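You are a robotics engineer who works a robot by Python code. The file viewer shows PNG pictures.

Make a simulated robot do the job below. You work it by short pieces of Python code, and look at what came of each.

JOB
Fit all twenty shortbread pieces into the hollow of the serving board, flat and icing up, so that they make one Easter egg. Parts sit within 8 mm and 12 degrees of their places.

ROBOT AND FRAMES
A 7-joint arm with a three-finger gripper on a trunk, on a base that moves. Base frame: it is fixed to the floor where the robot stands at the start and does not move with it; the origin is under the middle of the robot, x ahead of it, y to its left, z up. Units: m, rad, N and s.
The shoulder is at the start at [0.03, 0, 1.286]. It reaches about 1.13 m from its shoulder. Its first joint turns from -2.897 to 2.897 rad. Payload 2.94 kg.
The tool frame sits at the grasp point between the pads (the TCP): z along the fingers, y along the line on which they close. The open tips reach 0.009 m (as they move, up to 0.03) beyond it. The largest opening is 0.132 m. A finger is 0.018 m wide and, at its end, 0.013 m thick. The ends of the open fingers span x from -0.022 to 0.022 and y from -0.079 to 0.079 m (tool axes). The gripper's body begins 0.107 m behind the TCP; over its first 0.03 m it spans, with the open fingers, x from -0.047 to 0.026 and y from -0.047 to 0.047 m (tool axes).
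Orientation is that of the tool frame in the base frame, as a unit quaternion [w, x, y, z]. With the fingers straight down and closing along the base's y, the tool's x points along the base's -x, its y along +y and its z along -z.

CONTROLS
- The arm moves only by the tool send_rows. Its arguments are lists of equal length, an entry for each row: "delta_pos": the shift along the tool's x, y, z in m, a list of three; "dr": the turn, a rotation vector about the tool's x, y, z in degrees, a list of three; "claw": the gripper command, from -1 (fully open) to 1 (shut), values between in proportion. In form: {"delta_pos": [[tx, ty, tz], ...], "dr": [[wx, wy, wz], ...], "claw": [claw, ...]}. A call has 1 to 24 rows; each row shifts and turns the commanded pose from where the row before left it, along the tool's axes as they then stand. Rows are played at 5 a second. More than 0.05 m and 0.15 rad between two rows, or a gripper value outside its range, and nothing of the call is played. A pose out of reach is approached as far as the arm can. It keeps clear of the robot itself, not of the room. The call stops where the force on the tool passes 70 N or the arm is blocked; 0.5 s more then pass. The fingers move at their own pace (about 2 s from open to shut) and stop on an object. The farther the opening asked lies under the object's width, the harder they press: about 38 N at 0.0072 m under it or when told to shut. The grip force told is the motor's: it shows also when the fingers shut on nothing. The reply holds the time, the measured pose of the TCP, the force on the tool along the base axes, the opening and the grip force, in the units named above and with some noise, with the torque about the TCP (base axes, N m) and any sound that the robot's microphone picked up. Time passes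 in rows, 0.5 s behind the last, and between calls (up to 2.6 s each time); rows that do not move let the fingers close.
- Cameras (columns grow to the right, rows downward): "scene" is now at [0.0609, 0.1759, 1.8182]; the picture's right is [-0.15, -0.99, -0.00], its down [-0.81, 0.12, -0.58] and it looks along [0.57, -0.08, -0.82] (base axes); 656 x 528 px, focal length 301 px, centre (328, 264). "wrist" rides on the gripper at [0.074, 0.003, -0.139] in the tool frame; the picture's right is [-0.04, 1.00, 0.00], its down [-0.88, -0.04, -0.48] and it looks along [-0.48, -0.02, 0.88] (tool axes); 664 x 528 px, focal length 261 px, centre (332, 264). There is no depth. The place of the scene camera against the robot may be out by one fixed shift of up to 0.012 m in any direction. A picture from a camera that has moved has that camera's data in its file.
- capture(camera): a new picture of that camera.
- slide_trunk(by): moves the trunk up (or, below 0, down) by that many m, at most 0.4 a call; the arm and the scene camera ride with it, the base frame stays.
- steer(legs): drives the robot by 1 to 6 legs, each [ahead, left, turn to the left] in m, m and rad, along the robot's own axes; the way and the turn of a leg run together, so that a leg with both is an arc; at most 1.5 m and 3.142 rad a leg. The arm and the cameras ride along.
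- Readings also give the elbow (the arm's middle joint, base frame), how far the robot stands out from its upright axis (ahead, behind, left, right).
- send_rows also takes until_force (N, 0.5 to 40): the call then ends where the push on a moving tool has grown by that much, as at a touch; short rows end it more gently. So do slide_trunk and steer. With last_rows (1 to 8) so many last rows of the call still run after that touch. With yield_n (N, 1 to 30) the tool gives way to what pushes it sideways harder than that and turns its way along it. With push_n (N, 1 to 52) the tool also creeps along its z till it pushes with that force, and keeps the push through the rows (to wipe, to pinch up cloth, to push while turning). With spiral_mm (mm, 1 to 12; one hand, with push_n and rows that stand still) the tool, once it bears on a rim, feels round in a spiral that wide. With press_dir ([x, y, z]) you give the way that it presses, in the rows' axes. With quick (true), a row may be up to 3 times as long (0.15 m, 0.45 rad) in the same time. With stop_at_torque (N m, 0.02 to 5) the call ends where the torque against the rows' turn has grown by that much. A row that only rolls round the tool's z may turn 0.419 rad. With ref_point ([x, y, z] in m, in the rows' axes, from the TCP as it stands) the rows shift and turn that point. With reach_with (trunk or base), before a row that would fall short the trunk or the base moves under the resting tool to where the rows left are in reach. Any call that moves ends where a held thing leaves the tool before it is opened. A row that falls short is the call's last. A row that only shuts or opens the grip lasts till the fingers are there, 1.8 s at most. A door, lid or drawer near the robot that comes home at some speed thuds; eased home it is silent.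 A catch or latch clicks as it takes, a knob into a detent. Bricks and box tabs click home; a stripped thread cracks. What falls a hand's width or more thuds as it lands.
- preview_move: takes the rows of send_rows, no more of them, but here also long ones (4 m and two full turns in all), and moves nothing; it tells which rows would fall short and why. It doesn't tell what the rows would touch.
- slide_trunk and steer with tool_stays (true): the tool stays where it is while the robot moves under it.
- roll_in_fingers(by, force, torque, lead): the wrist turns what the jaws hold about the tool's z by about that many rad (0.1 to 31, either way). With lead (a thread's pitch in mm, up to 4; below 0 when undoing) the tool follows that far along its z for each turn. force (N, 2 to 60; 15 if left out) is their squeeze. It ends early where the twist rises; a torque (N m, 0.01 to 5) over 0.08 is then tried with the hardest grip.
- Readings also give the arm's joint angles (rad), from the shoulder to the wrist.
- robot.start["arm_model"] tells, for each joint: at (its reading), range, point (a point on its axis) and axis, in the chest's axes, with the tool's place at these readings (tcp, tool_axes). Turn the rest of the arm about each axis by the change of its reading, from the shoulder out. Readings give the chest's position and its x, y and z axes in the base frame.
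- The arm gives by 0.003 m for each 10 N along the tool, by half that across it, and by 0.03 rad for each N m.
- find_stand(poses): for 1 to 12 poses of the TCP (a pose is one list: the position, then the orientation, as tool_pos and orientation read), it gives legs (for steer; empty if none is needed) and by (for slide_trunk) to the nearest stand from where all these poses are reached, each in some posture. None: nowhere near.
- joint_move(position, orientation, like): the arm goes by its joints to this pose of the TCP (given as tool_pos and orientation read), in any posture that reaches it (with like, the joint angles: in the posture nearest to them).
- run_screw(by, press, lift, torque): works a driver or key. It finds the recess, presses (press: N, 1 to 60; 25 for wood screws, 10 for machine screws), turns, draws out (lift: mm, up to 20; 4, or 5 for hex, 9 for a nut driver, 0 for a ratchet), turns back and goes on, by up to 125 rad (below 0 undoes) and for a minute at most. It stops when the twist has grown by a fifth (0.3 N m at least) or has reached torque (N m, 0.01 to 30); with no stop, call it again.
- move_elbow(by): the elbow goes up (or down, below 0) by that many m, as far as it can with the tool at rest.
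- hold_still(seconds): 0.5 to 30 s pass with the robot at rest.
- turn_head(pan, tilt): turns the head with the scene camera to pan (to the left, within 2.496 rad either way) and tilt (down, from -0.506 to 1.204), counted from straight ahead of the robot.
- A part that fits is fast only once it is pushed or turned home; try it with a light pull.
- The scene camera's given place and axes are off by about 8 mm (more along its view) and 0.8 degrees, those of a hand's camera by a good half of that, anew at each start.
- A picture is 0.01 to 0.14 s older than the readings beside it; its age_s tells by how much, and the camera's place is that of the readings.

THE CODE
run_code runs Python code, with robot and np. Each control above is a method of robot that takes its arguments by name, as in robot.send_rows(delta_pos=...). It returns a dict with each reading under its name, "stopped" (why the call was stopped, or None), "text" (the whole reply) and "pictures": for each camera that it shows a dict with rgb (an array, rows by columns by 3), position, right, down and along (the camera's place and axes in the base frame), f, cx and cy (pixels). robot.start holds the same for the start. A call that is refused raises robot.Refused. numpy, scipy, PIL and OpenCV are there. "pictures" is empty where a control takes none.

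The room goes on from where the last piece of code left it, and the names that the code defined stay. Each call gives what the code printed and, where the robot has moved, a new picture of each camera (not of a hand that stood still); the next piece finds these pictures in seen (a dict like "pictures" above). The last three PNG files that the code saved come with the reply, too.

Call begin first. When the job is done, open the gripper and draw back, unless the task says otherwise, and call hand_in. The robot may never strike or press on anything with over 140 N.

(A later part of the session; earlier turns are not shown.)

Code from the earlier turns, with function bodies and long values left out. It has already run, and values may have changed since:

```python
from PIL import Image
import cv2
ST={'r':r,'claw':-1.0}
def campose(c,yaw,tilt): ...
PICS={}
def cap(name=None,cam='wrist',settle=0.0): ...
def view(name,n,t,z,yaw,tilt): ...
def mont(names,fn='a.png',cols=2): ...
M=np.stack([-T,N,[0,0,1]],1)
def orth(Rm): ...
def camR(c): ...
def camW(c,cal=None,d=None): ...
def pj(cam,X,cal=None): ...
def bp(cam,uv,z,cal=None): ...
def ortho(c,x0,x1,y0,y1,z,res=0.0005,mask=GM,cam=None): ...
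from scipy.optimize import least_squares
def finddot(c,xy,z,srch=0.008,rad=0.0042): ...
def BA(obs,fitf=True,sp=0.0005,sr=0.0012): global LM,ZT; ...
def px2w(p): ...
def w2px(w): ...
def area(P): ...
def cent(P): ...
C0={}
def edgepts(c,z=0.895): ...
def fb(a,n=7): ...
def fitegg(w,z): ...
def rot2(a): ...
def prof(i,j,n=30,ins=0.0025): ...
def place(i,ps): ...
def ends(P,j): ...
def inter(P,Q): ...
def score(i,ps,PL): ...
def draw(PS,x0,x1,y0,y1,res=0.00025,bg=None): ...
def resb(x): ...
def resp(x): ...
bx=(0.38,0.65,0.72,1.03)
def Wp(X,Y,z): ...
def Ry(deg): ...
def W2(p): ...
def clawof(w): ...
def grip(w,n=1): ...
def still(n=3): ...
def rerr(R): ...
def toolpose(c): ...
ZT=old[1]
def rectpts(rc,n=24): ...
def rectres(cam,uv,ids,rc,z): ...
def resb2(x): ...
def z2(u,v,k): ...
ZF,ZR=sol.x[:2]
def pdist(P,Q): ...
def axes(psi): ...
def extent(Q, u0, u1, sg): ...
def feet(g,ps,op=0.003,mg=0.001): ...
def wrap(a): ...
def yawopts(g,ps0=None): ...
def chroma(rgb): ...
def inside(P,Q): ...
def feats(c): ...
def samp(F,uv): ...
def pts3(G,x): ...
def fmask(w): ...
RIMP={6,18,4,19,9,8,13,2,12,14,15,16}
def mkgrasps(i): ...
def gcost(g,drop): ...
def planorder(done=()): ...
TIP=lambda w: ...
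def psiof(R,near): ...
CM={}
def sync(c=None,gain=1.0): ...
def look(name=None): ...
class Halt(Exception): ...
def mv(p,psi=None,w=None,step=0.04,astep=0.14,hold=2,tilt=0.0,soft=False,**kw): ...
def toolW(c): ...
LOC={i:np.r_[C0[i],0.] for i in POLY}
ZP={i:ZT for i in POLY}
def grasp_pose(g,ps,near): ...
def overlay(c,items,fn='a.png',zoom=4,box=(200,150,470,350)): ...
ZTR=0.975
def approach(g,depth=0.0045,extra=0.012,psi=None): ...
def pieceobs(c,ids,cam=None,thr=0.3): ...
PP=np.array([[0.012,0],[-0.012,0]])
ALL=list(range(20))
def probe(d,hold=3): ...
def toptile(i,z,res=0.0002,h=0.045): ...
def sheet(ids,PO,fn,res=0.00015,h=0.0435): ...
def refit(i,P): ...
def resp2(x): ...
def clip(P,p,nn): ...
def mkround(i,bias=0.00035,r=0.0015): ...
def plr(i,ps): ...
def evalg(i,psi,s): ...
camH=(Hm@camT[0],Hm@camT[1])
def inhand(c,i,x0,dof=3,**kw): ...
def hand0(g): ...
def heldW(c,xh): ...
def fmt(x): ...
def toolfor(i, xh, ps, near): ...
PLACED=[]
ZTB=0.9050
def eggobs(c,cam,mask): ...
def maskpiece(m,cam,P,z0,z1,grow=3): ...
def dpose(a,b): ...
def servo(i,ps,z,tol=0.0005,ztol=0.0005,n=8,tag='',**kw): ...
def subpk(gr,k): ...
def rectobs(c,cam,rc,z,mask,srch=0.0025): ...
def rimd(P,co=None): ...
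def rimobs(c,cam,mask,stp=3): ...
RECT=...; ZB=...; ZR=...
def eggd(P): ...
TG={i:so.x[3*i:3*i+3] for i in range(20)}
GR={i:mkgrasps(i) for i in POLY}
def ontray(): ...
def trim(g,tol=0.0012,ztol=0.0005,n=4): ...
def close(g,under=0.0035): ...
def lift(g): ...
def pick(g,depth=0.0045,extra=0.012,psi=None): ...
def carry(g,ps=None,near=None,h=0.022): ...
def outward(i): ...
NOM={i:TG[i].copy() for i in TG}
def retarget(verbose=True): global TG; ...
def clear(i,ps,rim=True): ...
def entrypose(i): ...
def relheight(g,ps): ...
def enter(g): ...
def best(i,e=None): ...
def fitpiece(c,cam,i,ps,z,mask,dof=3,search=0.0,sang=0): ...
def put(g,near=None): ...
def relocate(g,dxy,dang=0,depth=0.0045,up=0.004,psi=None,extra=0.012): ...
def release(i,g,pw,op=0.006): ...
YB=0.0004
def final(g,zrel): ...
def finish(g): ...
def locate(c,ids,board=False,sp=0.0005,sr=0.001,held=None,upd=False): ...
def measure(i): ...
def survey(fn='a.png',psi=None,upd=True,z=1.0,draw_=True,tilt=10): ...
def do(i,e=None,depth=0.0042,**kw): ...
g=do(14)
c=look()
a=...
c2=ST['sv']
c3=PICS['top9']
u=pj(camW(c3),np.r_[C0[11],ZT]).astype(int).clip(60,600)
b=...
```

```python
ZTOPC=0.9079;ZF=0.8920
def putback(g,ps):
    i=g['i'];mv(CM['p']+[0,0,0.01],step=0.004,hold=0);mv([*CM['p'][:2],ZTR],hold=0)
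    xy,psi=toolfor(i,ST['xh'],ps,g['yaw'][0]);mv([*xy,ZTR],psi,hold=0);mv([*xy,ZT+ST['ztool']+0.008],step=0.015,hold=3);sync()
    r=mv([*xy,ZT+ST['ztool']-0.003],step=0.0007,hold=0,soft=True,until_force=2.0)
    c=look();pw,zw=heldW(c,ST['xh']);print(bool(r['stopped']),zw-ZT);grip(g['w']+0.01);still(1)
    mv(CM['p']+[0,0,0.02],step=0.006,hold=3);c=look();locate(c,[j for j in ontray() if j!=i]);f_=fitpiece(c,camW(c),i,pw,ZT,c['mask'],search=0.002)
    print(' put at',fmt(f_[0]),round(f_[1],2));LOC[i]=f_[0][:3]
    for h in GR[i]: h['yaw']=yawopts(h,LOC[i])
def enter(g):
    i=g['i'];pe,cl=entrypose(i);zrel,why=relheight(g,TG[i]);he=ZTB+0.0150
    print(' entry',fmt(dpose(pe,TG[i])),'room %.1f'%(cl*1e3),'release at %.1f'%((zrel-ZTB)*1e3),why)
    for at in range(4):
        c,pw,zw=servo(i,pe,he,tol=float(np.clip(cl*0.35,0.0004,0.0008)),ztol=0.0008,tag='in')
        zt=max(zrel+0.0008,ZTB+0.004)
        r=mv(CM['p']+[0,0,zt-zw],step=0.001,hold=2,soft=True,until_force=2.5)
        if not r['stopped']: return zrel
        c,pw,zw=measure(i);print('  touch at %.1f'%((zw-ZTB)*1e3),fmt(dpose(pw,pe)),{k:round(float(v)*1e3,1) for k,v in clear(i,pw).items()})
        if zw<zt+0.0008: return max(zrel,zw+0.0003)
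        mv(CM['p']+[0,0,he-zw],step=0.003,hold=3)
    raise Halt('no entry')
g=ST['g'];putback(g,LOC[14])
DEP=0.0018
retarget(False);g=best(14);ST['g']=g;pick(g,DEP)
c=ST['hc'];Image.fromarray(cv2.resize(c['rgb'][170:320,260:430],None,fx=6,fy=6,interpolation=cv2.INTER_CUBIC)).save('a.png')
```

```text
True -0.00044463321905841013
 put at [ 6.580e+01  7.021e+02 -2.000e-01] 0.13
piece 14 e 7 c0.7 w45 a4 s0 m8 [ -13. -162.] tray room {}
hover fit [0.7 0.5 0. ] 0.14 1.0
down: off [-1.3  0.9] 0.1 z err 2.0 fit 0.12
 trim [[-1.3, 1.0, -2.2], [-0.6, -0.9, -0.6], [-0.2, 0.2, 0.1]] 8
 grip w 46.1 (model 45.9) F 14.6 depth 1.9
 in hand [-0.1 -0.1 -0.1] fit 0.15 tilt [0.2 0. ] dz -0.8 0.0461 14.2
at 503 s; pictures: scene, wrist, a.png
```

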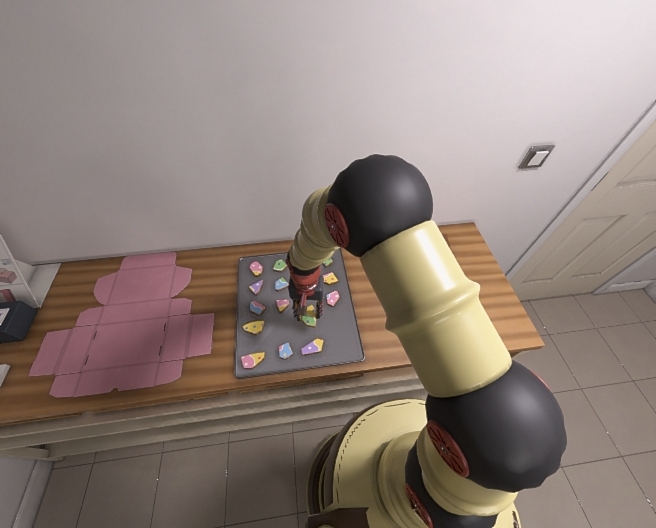

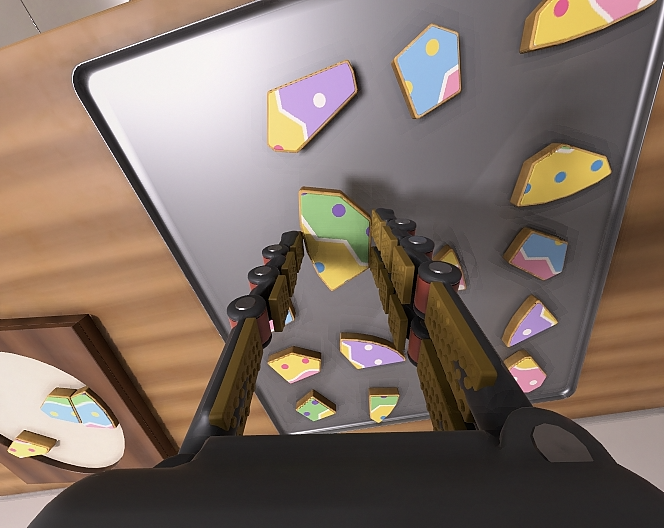

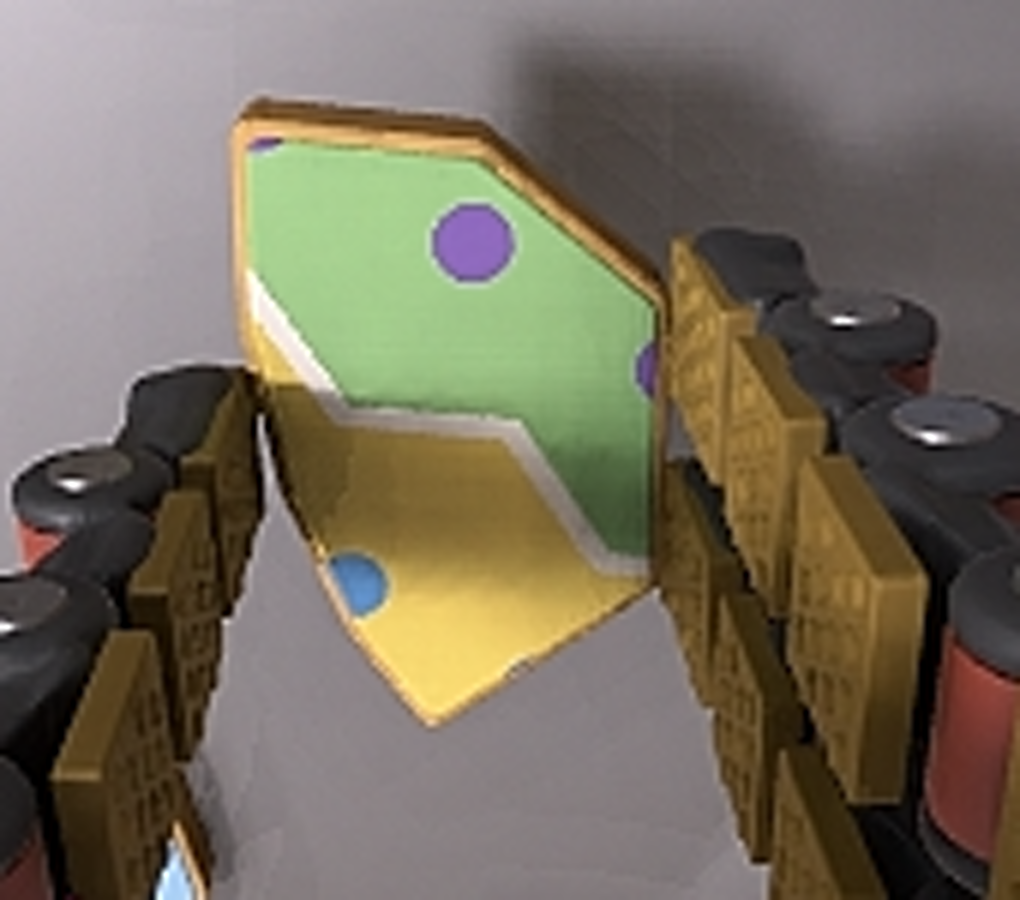

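```python
put(g);survey();
```

```text
carried [-0.9 -0.4 -0.3] h 23.8 q7 2.45
 entry [ 1.2 -0.3  0.9] room 1.8 release at 5.6 [10, 'rim']
 servo in ['2.5/8.8', '1.2/0.9', '1.0/-0.3', '1.0/-0.2', '0.5/0.0'] err [ 0.1 -0.4 -0.2] {10: 2.2, 15: 2.8, 'rim': 1.6} (35, 20, 0.16)
 servo fin ['1.6/0.1', '0.7/0.0', '0.5/0.2', '0.5/0.3'] err [-0.2 -0.3 -0.3] {10: 2.8, 15: 1.9, 'rim': 0.1} (38, 20, 0.25)
 released: shift in tool x,y,ang [ 0.9  0.1 -0.4] 0.18
 survey (77, 58, 0.15) {}
 off nominal {} last vs target [-0.8  0.4 -0.7]
at 529 s; pictures: scene, wrist, a.png
```

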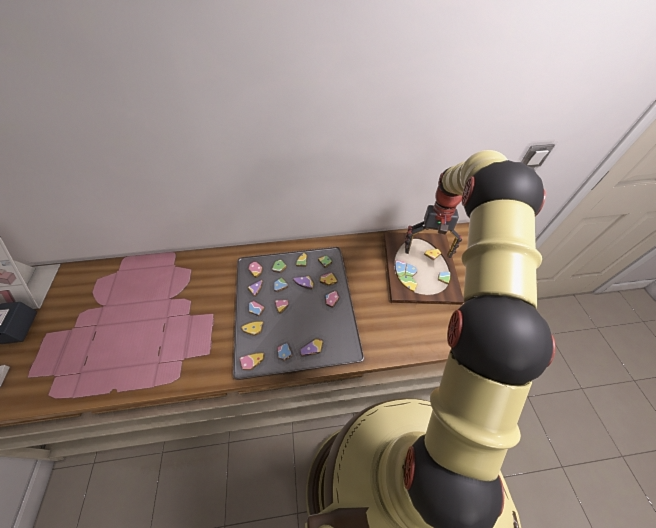

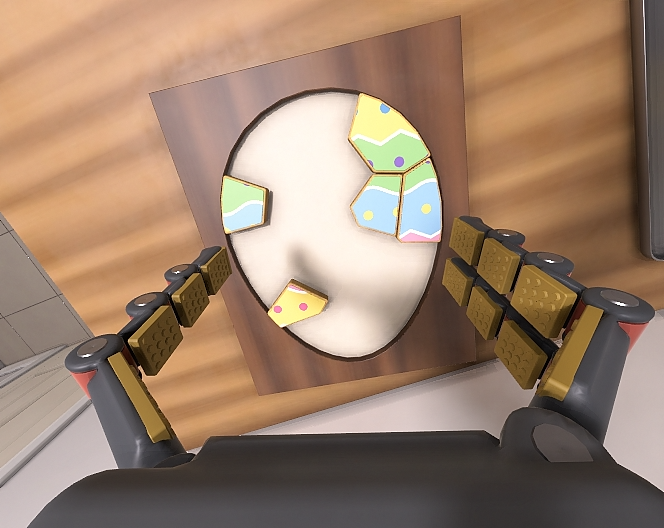

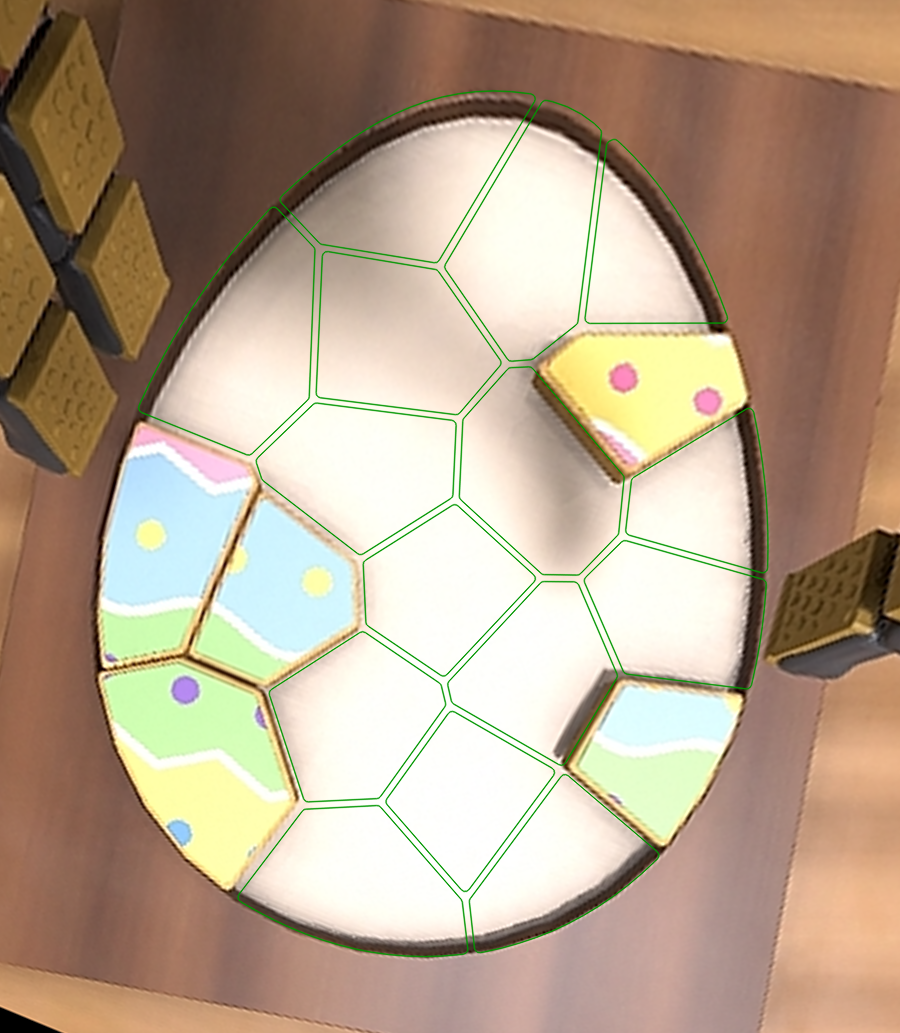

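```python
def do(i,e=None,depth=None,**kw):
    retarget(False);g=best(i,e);ST['g']=g;pick(g,DEP if depth is None else depth,**kw);put(g);survey();return g
def approach(g,depth=0.0045,extra=0.012,psi=None):
    i=g['i'];xy,psi=grasp_pose(g,LOC[i],g['yaw'][0] if psi is None else psi);zg=ZP[i]-depth+TIP(g['w'])
    if CM['p'][2]<ZTR-0.012: mv([*CM['p'][:2],ZTR],hold=0)
    if xy[1]>0.88 or CM['p'][1]>0.9:
        mv([xy[0],min(xy[1],0.88),ZTR],psi,w=g['w']+extra,hold=0)
    mv([*xy,ZTR],psi,w=g['w']+extra,hold=0)
    mv([*xy,zg+0.012],psi,hold=3,step=0.015);c=look();locate(c,[j for j in ALL if (j in PLACED)==(ZP[i]>0.9)],board=ZP[i]>0.9)
    pt,Rt=toolW(c);sync(c,0.5);CM['p']=pt.copy()
    f_=fitpiece(c,camW(c),i,LOC[i],ZP[i],c['mask'],search=0.002)
    if f_[1]>0.5: raise Halt('bad fit')
    xy2,psi2=grasp_pose(g,f_[0],psi)
    r=mv([*xy2,zg+0.0007],CM['psi']+psi2-psiof(M@Rt,psi),step=0.003,hold=3,soft=True,until_force=3)
    if r['stopped']: print(' touch on the way down',W2(r['tool_pos'])[2]-zg)
    ST['dn']=(c,f_[0],None,None,zg)
    return c,f_[0]
def carry(g,ps=None,near=None,h=0.025):
    i=g['i'];ps=TG[i] if ps is None else ps
    xy,psi=toolfor(i,ST['xh'],ps,g['yaw'][1] if near is None else near)
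    if CM['p'][1]>0.9: mv([CM['p'][0]+0.04,0.88,ZTR],hold=0)
    if xy[1]>0.9: mv([xy[0],0.88,ZTR],psi,hold=0)
    mv([*xy,ZTR],psi,hold=0);mv([*xy,ZTB+h+ST['ztool']],psi,hold=3,step=0.015);c,pw,zw=measure(i);sync(c,0.8);d=dpose(ps,pw)
    print(' carried',fmt(-d),'h %.1f'%((zw-ZTB)*1e3),'q7 %.2f'%ST['r']['joint angles'][6]);return c,pw,zw
g=do(2)
```

```text
piece 2 e 3 c0.2 w57 a0 s0 m15 [  77. -130.] tray room {}
 trim [[-0.7, -0.9, -1.1], [0.6, 0.8, -0.2]] 8
 grip w 58.8 (model 58.0) F 18.2 depth 1.6
 in hand [-0.7  0.2 -0.1] fit 0.08 tilt [-0.1  0.8] dz 0.2 0.0588 18.0
 carried [-0.2 -0.6  0. ] h 23.7 q7 1.74
 entry [-1.8  0.9 -1.1] room 2.4 release at 5.3 ['rim', 13, 'rim']
 servo in ['2.6/8.7', '0.9/1.9', '0.6/0.5'] err [ 0.5  0.2 -0.2] {13: 2.0, 'rim': 2.1} (40, 29, 0.23)
 servo fin ['3.1/1.3', '0.6/-1.0', '1.7/-0.8', '0.4/-0.5'] err [-0.2  0.2 -0.2] {13: 2.6, 'rim': 0.7} (37, 26, 0.14)
 released: shift in tool x,y,ang [ 0.8 -0.1  0.1] 0.28
 survey (82, 48, 0.2) {13: ('moved', [1.0, -0.9, -0.2], 0.38)}
 off nominal {13: [1.4, -1.4, -0.3], 2: [-1.4, -0.8, -0.4]} last vs target [-1.3  0.2 -0.1]
at 572 s; pictures: scene, wrist, a.png
```

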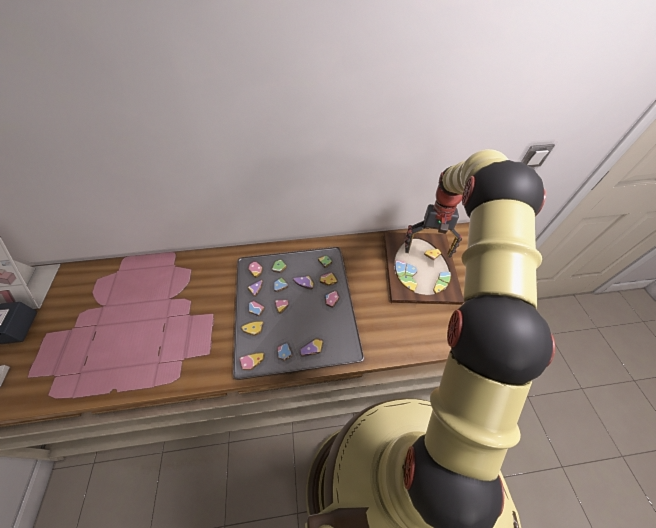

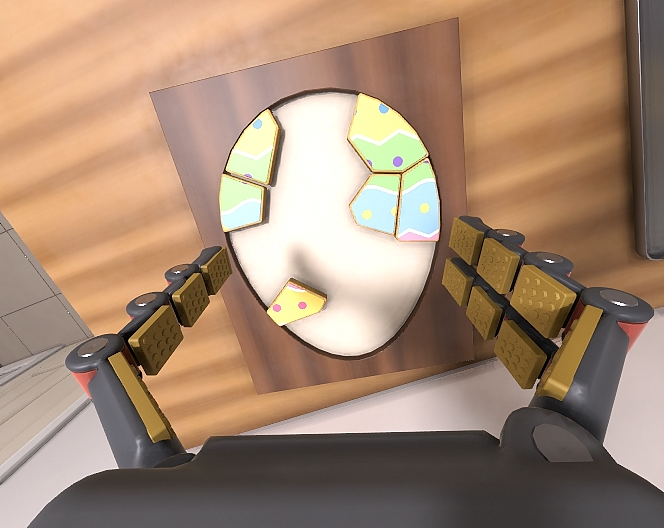

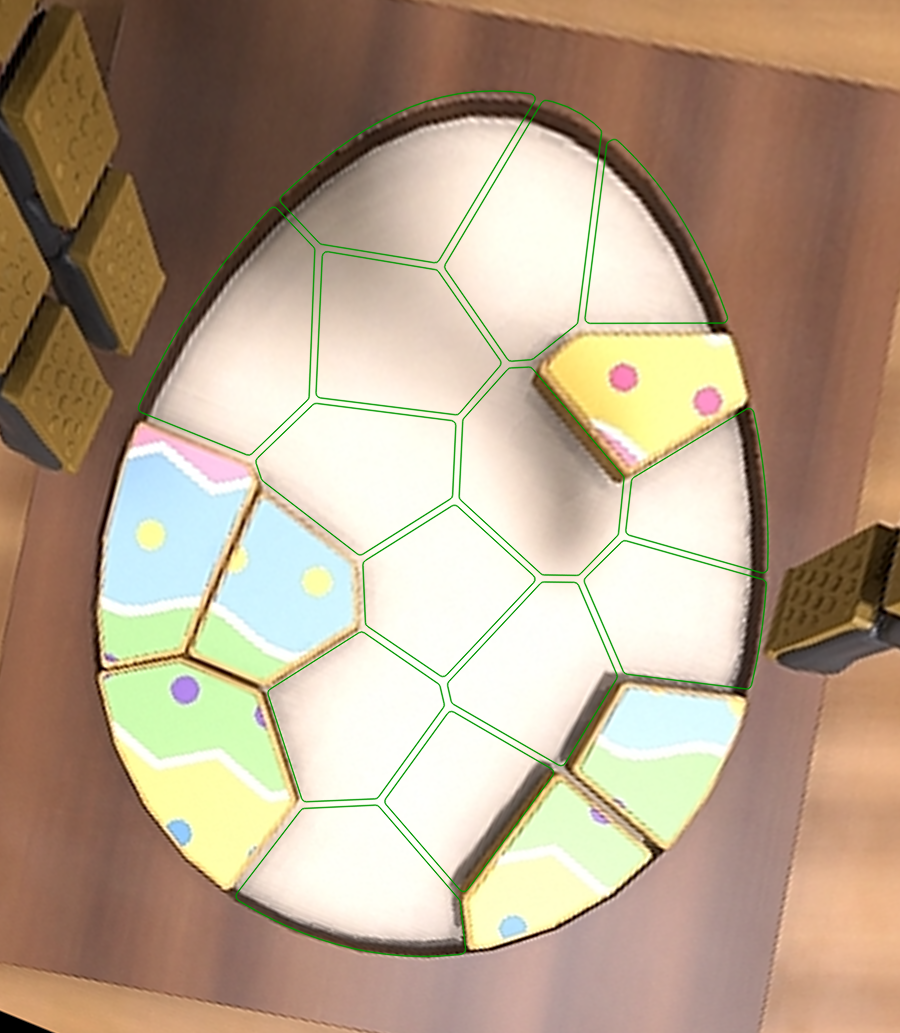

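```python
ZTOPC=0.9084;DEP=0.0015;YB=0.0001
g=do(12)
```

```text
piece 12 e 4 c0.0 w43 a0 s2 m10 [-86.  74.] tray room {}
 trim [[0.9, 0.0, -1.1], [0.9, -0.9, -0.2], [-0.9, -1.4, -0.3], [-0.4, 0.1, -0.4]] 4
 grip w 43.4 (model 43.4) F 16.4 depth 1.1
 in hand [ 0.2 -0.   0.2] fit 0.08 tilt [-0.1  0.3] dz 0.9 0.0434 16.3
 carried [-1.6 -1.   0.2] h 23.8 q7 -1.73
 entry [ 0.3  0.6 -0.1] room 1.4 release at 0.7 ['rim']
 servo in ['2.6/8.8', '1.2/2.0', '0.6/1.0', '0.7/0.1', '0.9/0.1', '0.8/0.3', '1.6/-0.5', '0.9/-0.5', '0.6/-0.0'] err [ 0.3 -0.3  0.2] {14: 2.1, 2: 1.1, 'rim': 1.1} (41, 51, 0.21)
 servo fin ['0.4/4.5', '0.5/-0.4', '0.5/-0.4', '0.5/-0.5', '0.4/0.5'] err [-0.3 -0.2  0.2] {14: 1.7, 2: 2.0, 'rim': 0.4} (38, 39, 0.18)
 released: shift in tool x,y,ang [ 0.3 -0.1  0.3] 0.14
 survey (71, 46, 0.14) {}
 off nominal {13: [1.3, -1.4, -0.2], 2: [-1.5, -0.8, -0.4], 12: [-1.4, -0.7, -0.3]} last vs target [ 0.1 -0.1  0.5]
at 617 s; pictures: scene, wrist, a.png
```

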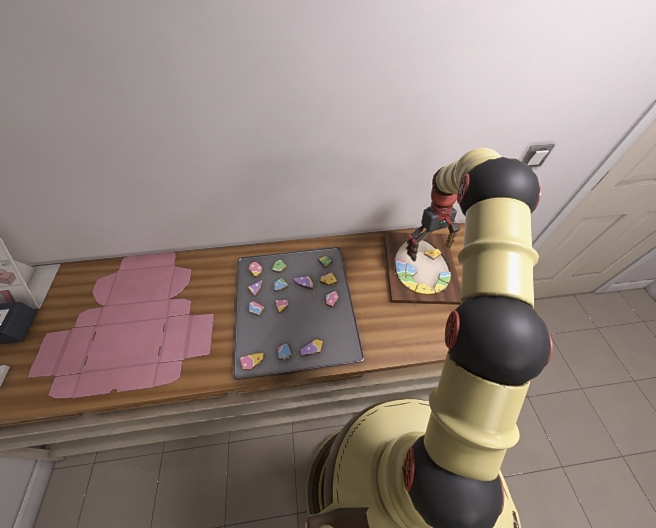

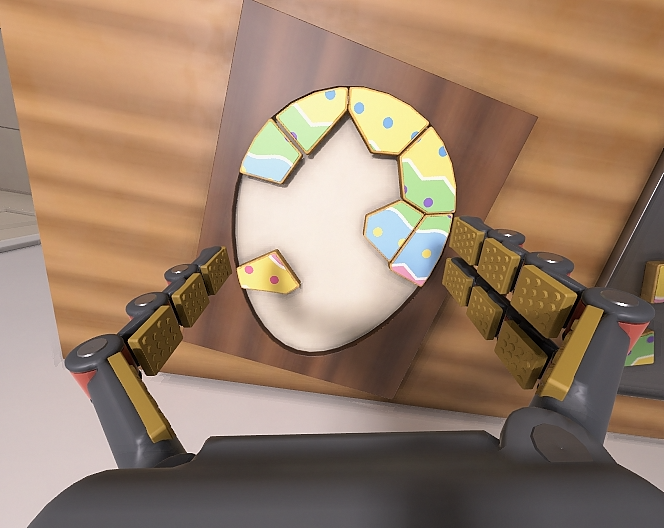

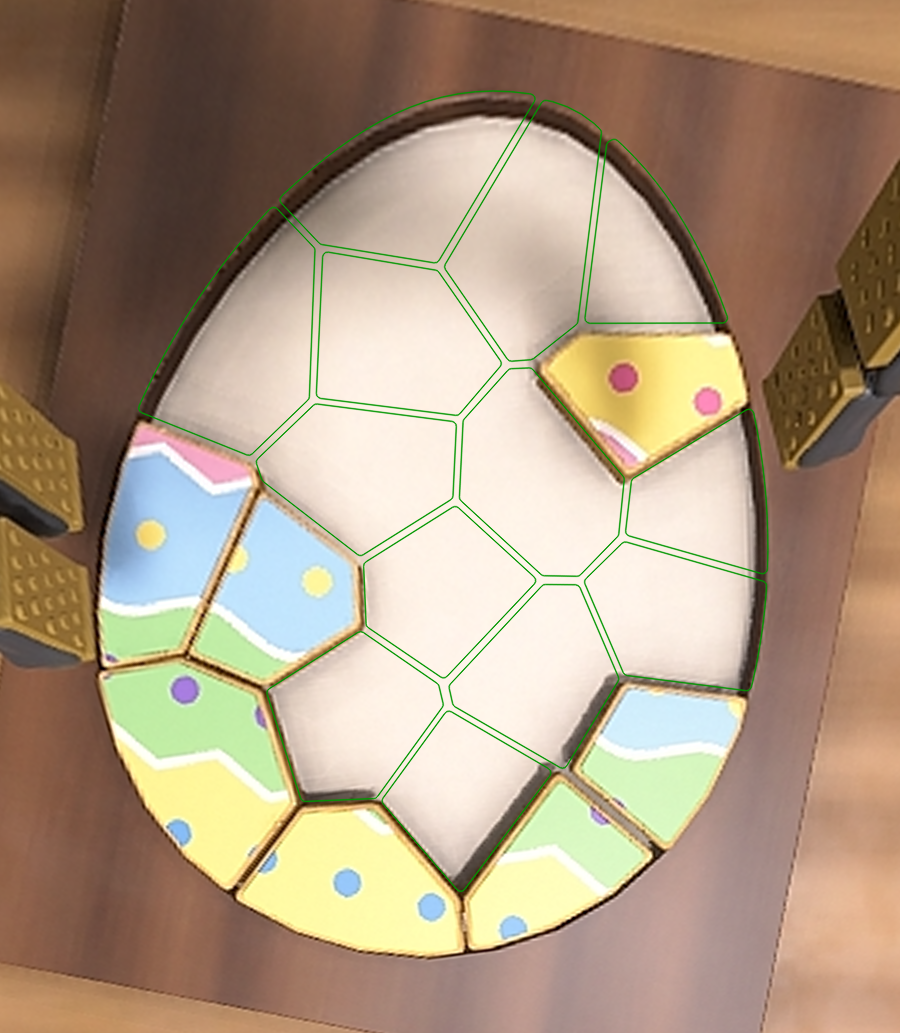

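```python
def gcost(g,drop): return g['cost']+((1.0 if g['i'] in RIMP else 0.5) if drop else 0)+(0 if g['yaw'] else 5)
for i in (8,9,6,18,4):
    print(i,[('e%d c%.1f m%d'%(h['e'],h['cost'],h['marg']*1e3),sorted(h['blk']),np.round(h['yaw']).tolist()) for h in GR[i] if h['yaw']][:7])
g=do(16)
```

```text
8 [('e4 c0.1 m8', [0, 5, 9, 13], [-1.0, 24.0]), ('e4 c0.1 m8', [5, 9, 13], [-1.0, 24.0]), ('e4 c0.1 m8', [0, 5, 9, 13, 17], [-1.0, 24.0]), ('e2 c0.7 m11', [0, 5, 9, 13], [-131.0, -106.0]), ('e1 c0.8 m7', [0, 5, 9, 17], [148.0, -187.0]), ('e0 c1.0 m10', [5, 9, 13], [58.0, 83.0]), ('e2 c1.0 m12', [9, 13], [-131.0, -106.0])]
9 [('e0 c0.1 m16', [0, 8, 19], [130.0, -59.0]), ('e2 c0.2 m15', [0, 8, 19], [-97.0, 74.0]), ('e2 c0.2 m18', [8, 19], [-97.0, 74.0]), ('e0 c0.2 m17', [8, 19], [130.0, -59.0]), ('e3 c0.4 m9', [0, 8], [13.0, -175.0]), ('e3 c0.5 m9', [0, 5, 8], [13.0, -175.0]), ('e3 c1.3 m9', [0, 19], [13.0, -175.0])]
6 [('e2 c1.8 m5', [7, 18], [70.0, -50.0])]
18 [('e0 c2.1 m6', [4, 6, 7, 19], [93.0, -31.0])]
4 [('e5 c0.5 m9', [18, 19], [33.0, 90.0]), ('e5 c0.6 m9', [0, 18, 19], [33.0, 90.0]), ('e4 c2.2 m6', [18, 19], [-65.0, -7.0]), ('e4 c2.3 m6', [0, 18, 19], [-65.0, -7.0])]
piece 16 e 4 c0.1 w44 a0 s4 m9 [-88. -35.] tray room {}
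 trim [[-0.3, 0.2, -3.3], [-0.4, -0.5, -0.4]] 4
 grip w 44.7 (model 44.5) F 16.0 depth 1.1
 in hand [-0.4 -0.   0. ] fit 0.09 tilt [-0.  -0.4] dz -1.0 0.0447 15.9
 carried [-0.6  0.1 -0. ] h 29.0 q7 0.31
 entry [ 2.5  0.2 -0.5] room 2.9 release at 0.7 ['rim']
 servo in ['3.3/14.0', '0.2/0.8'] err [ 0.   0.2 -0.1] {15: 3.2, 'rim': 2.8} (45, 29, 0.2)
 servo fin ['3.2/2.1', '0.5/0.7', '0.6/0.7', '0.2/-0.2'] err [ 0.  -0.2 -0. ] {15: 1.8, 'rim': 1.1} (41, 29, 0.19)
 released: shift in tool x,y,ang [-0.2  0.2 -0.1] 0.14
 survey (78, 34, 0.1) {}
 off nominal {13: [1.3, -1.4, -0.1], 2: [-1.5, -0.8, -0.4], 12: [-1.4, -0.7, -0.3]} last vs target [ 0.   0.  -0.2]
at 653 s; pictures: scene, wrist, a.png
```

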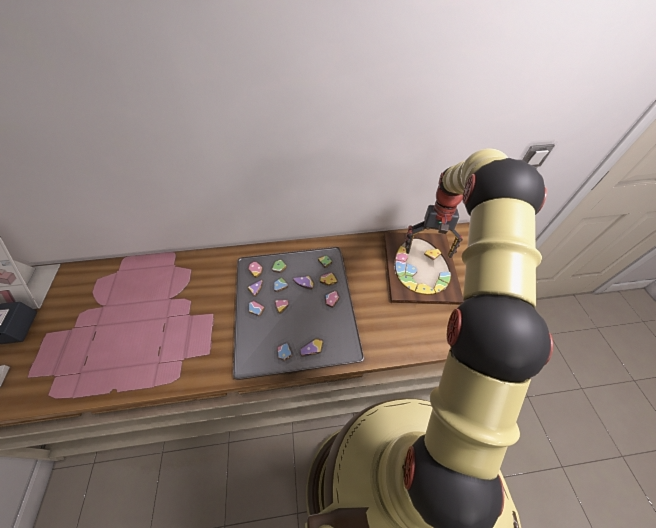

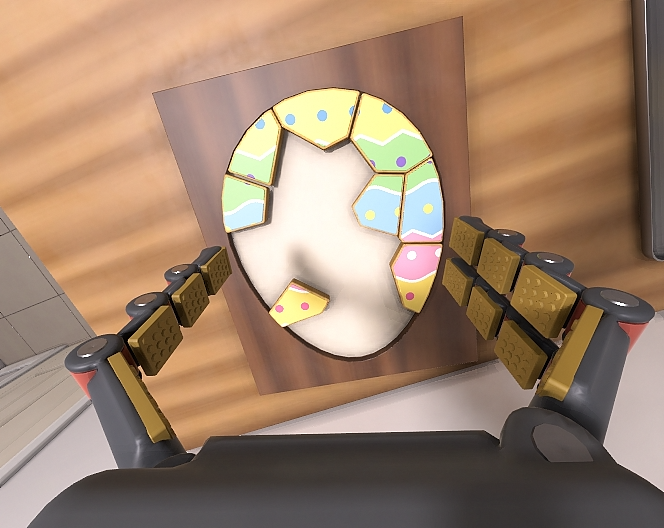

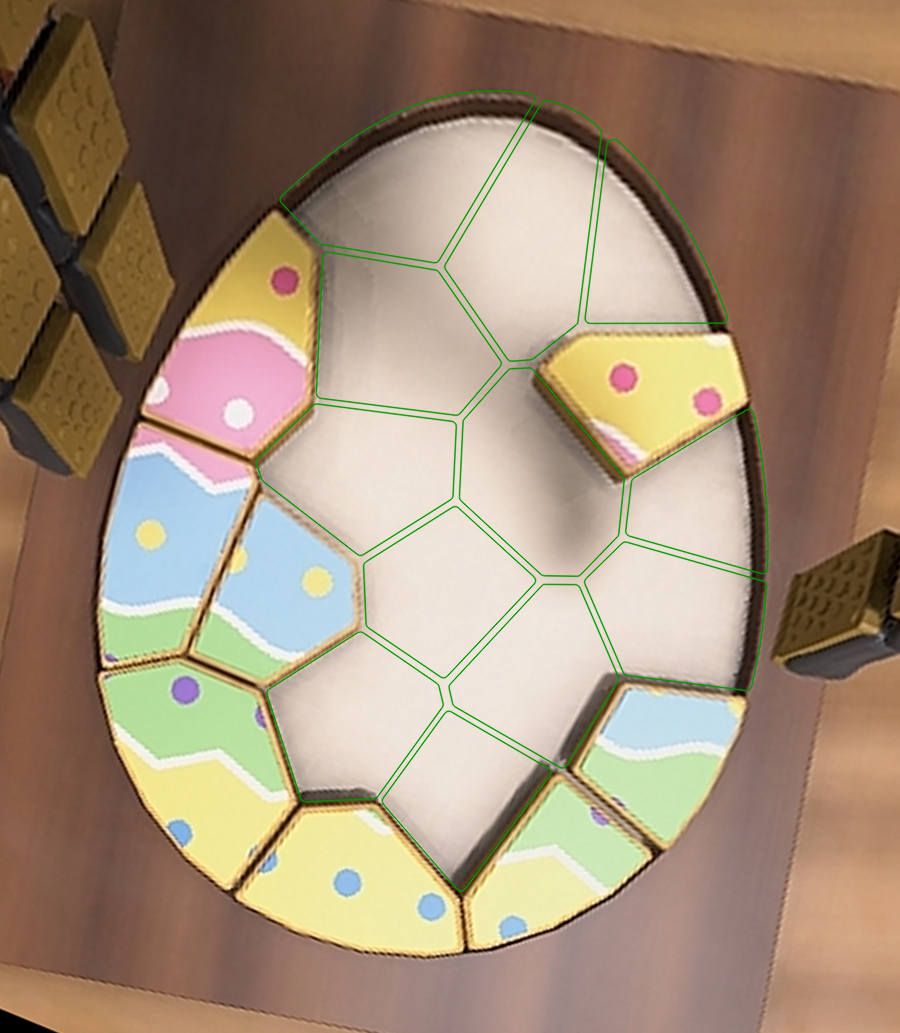

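```python
g=do(6)
```

```text
piece 6 e 2 c1.8 w45 a0 s12 m5 [ 70. -50.] tray room {}
 trim [[-0.4, 1.0, -0.8], [-0.5, -0.0, -0.9], [0.6, -0.2, -1.0], [0.6, -0.2, -1.0], [0.8, -0.1, -0.0]] 7
 grip w 46.4 (model 45.6) F 16.7 depth 1.5
 in hand [-1.2 -0.2 -0.5] fit 0.19 tilt [-0.7  0.4] dz -1.2 0.0464 15.8
 carried [-0.5  1.5  0.1] h 25.4 q7 0.51
 entry [ 1.5 -1.4 -1.3] room 2.1 release at 0.7 ['rim']
 servo in ['4.0/10.4', '1.5/1.2', '1.1/0.4', '0.4/0.1'] err [-0.2 -0.2 -0.3] {16: 2.1, 'rim': 2.0} (44, 18, 0.18)
 servo fin ['2.5/3.7', '1.2/-0.0', '0.6/-0.1', '0.2/-0.1'] err [ 0.2  0.  -0. ] {16: 2.2, 'rim': 0.5} (42, 18, 0.27)
 released: shift in tool x,y,ang [-0.3  0.3 -0. ] 0.22
 survey (81, 19, 0.09) {}
 off nominal {13: [1.3, -1.4, -0.2], 2: [-1.5, -0.9, -0.4], 12: [-1.4, -0.7, -0.4]} last vs target [ 0.3  0.3 -0.1]
at 693 s; pictures: scene, wrist, a.png
```

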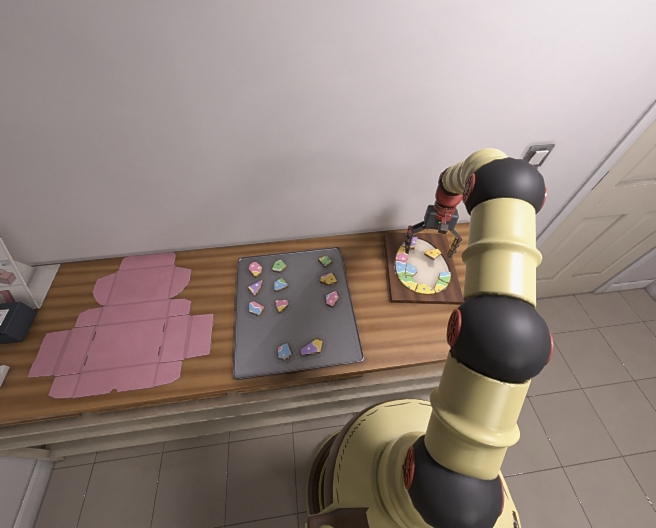

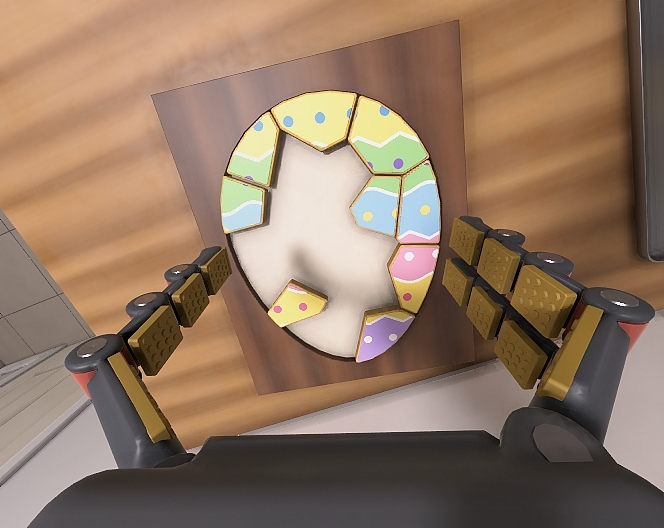

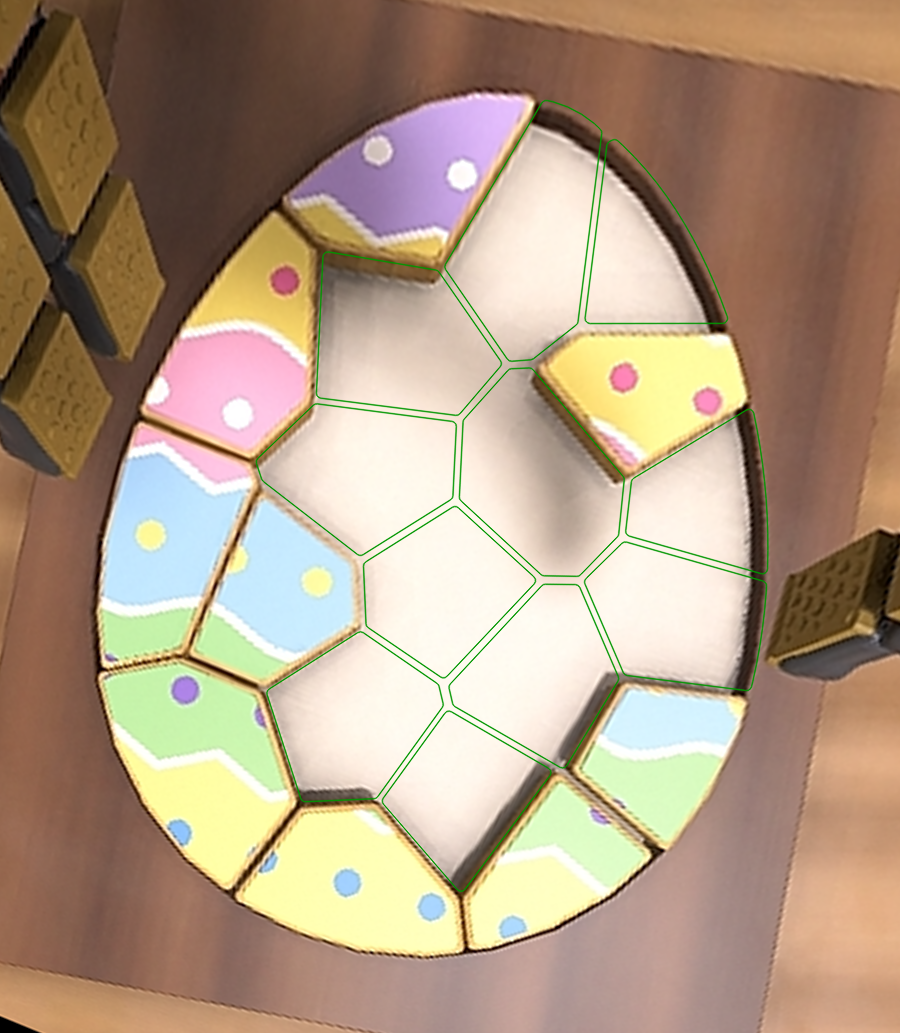

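```python
g=do(4)
```

```text
piece 4 e 5 c0.5 w55 a0 s-2 m9 [33. 90.] tray room {}
 trim [[-0.4, -0.3, -1.0], [-0.4, -0.3, -0.9], [-0.0, 0.6, 0.2]] 5
 grip w 57.5 (model 55.2) F 22.0 depth 1.7
 in hand [-0.1  0.8 -0.2] fit 0.09 tilt [0.9 0.7] dz 0.3 0.0575 21.7
 carried [-0.7  0.4  0.4] h 24.7 q7 -2.01
 entry [-1.7  0.3  0.5] room 1.9 release at 5.8 [19, 'rim']
 servo in ['1.1/9.7', '1.6/0.9', '1.7/0.6', '1.0/0.2', '1.6/0.7', '0.6/0.3'] err [-0.2  0.5  0. ] {19: 2.5, 'rim': 1.7} (35, 0, 0.25)
 servo fin ['2.0/1.3', '0.5/-0.5', '0.6/-0.5', '0.8/0.1', '0.9/-0.1', '0.2/0.7', '0.2/0.7', '0.2/0.6'] err [ 0.2  0.1 -0. ] {19: 2.1, 'rim': 0.3} (34, 0, 0.19)
 released: shift in tool x,y,ang [-0.1 -1.1  0.9] 0.12
 survey (69, 13, 0.12) {4: ('moved', [-0.3, -0.2, -1.7], 0.42)}
 off nominal {13: [1.3, -1.4, -0.2], 2: [-1.5, -0.9, -0.3], 12: [-1.4, -0.7, -0.3], 4: [0.8, 1.4, -0.9]} last vs target [-0.2  1.2 -0.8]
at 737 s; pictures: scene, wrist, a.png
```

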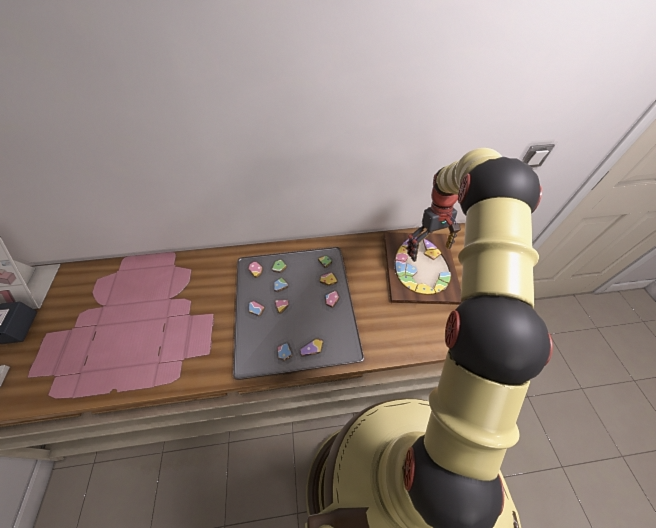

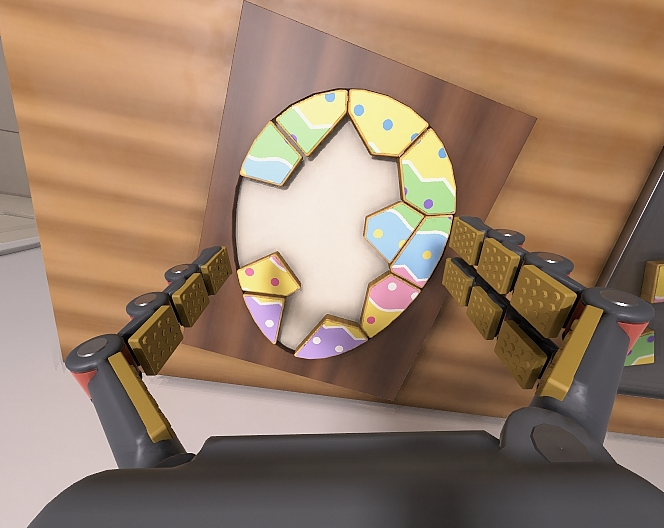

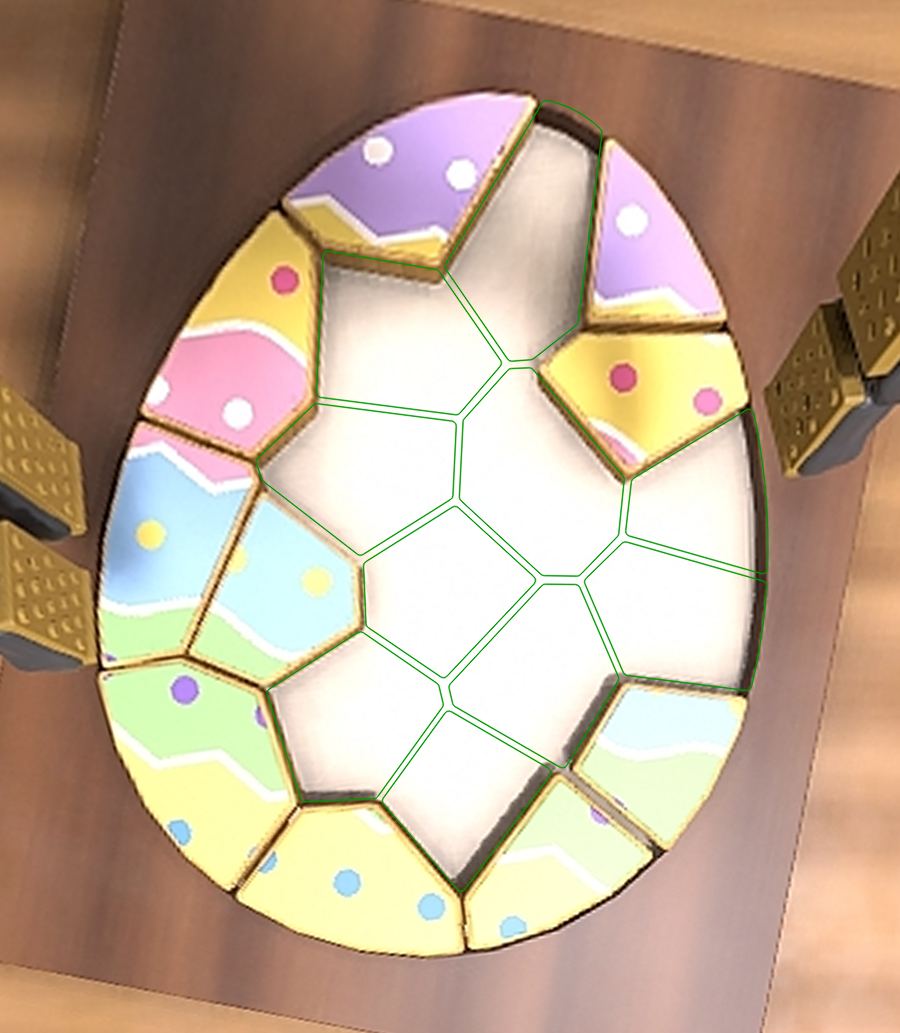

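```python
g=do(18)
```

```text
piece 18 e 0 c2.1 w43 a0 s9 m6 [ 93. -31.] tray room {}
 trim [[-0.4, -0.7, -0.7], [-0.2, -0.6, -0.1]] 5
 grip w 43.3 (model 43.1) F 15.2 depth 1.4
 in hand [-0.  -0.3 -0. ] fit 0.14 tilt [0.6 0.3] dz -0.6 0.0433 14.4
 carried [-0.4  1.9  0.2] h 24.0 q7 0.14
 entry [-0.7 -0.9  0.1] room 1.8 release at 5.5 [6, 19, 4]
 servo in ['2.9/9.0', '1.0/3.5', '0.6/1.4', '1.1/0.1', '0.4/-0.0'] err [-0.1 -0.4  0.1] {19: 1.6, 6: 1.9, 4: 2.1, 'rim': 2.1} (34, 15, 0.15)
 servo fin ['1.1/0.1', '0.6/0.0', '0.3/-0.3'] err [-0.   0.2  0.1] {19: 2.2, 6: 1.9, 4: 1.4, 'rim': 0.4} (31, 15, 0.16)
 released: shift in tool x,y,ang [ 0.1  0.2 -1.1] 0.15
 survey (78, 7, 0.11) {4: ('moved', [0.2, -0.1, 1.5], 0.31)}
 off nominal {13: [1.3, -1.4, -0.2], 2: [-1.5, -0.9, -0.4], 12: [-1.4, -0.7, -0.3], 4: [1.0, 1.3, 0.6], 18: [0.4, 0.8, -1.4]} last vs target [-0.2  0.1 -1.1]
at 773 s; pictures: scene, wrist, a.png
```

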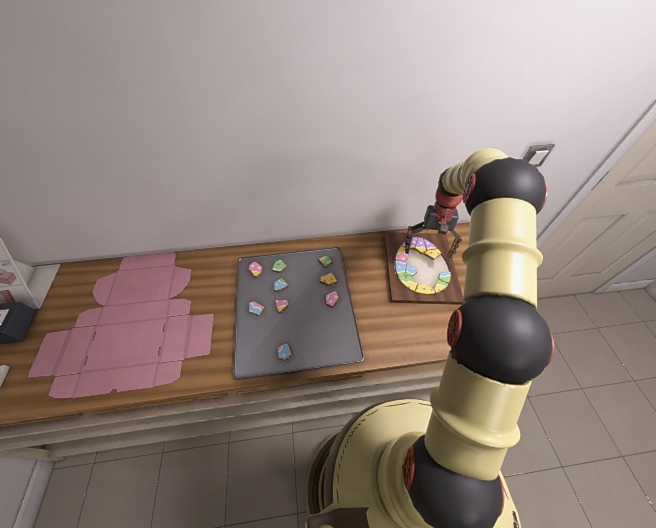

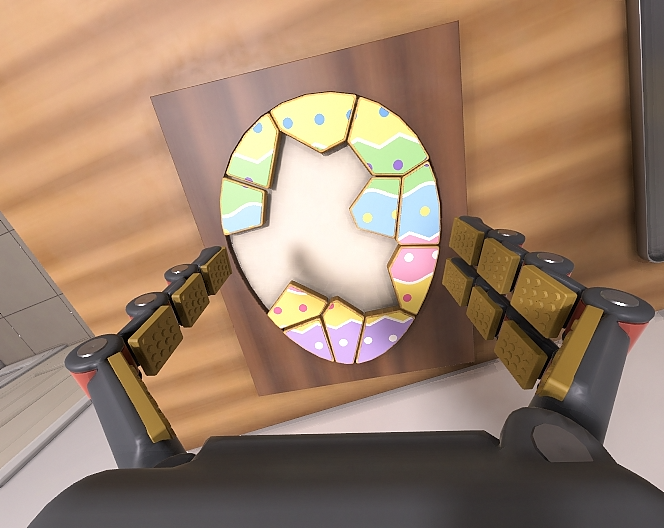

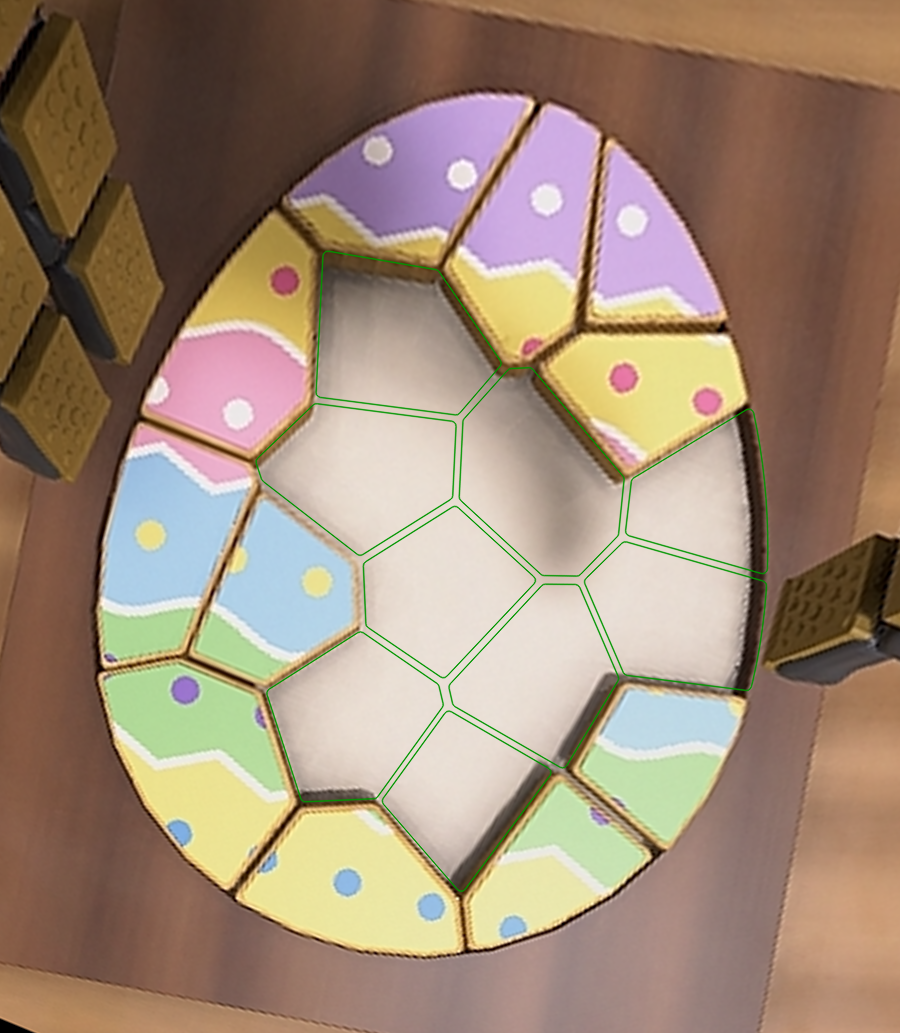

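```python
g=do(9,3)
```

```text
piece 9 e 3 c0.4 w42 a0 s-6 m9 [  13. -175.] tray room {}
 trim [[1.4, -2.6, 0.8], [-0.1, -0.1, 0.6], [-0.1, 0.1, 0.5]] 7
 grip w 43.3 (model 42.8) F 14.3 depth 2.0
 in hand [0.2 0.  0.2] fit 0.11 tilt [ 0.2 -0.6] dz -0.9 0.0433 14.1
 carried [-1.   3.9  0.5] h 23.4 q7 2.55
 entry [-1.4 -1.5 -0.2] room 2.3 release at 0.7 ['rim']
 servo in ['5.7/8.4', '0.7/0.6'] err [ 0.5  0.2 -0.4] {19: 2.5, 'rim': 1.8} (53, 2, 0.15)
 servo fin ['0.9/2.8', '0.7/0.3', '0.7/0.2', '0.6/0.2', '0.9/-0.4', '1.1/-0.3', '0.3/-0.3'] err [ 0.  -0.3 -0. ] {19: 2.1, 'rim': 0.9} (49, 3, 0.18)
 released: shift in tool x,y,ang [ 0.2 -0.3  0.2] 0.25
 survey (81, 1, 0.08) {}
 off nominal {13: [1.3, -1.4, -0.2], 2: [-1.5, -0.9, -0.4], 12: [-1.4, -0.7, -0.3], 4: [1.0, 1.3, 0.5], 18: [0.4, 0.7, -1.5]} last vs target [-0.3 -0.1  0. ]
at 818 s; pictures: scene, wrist, a.png
```

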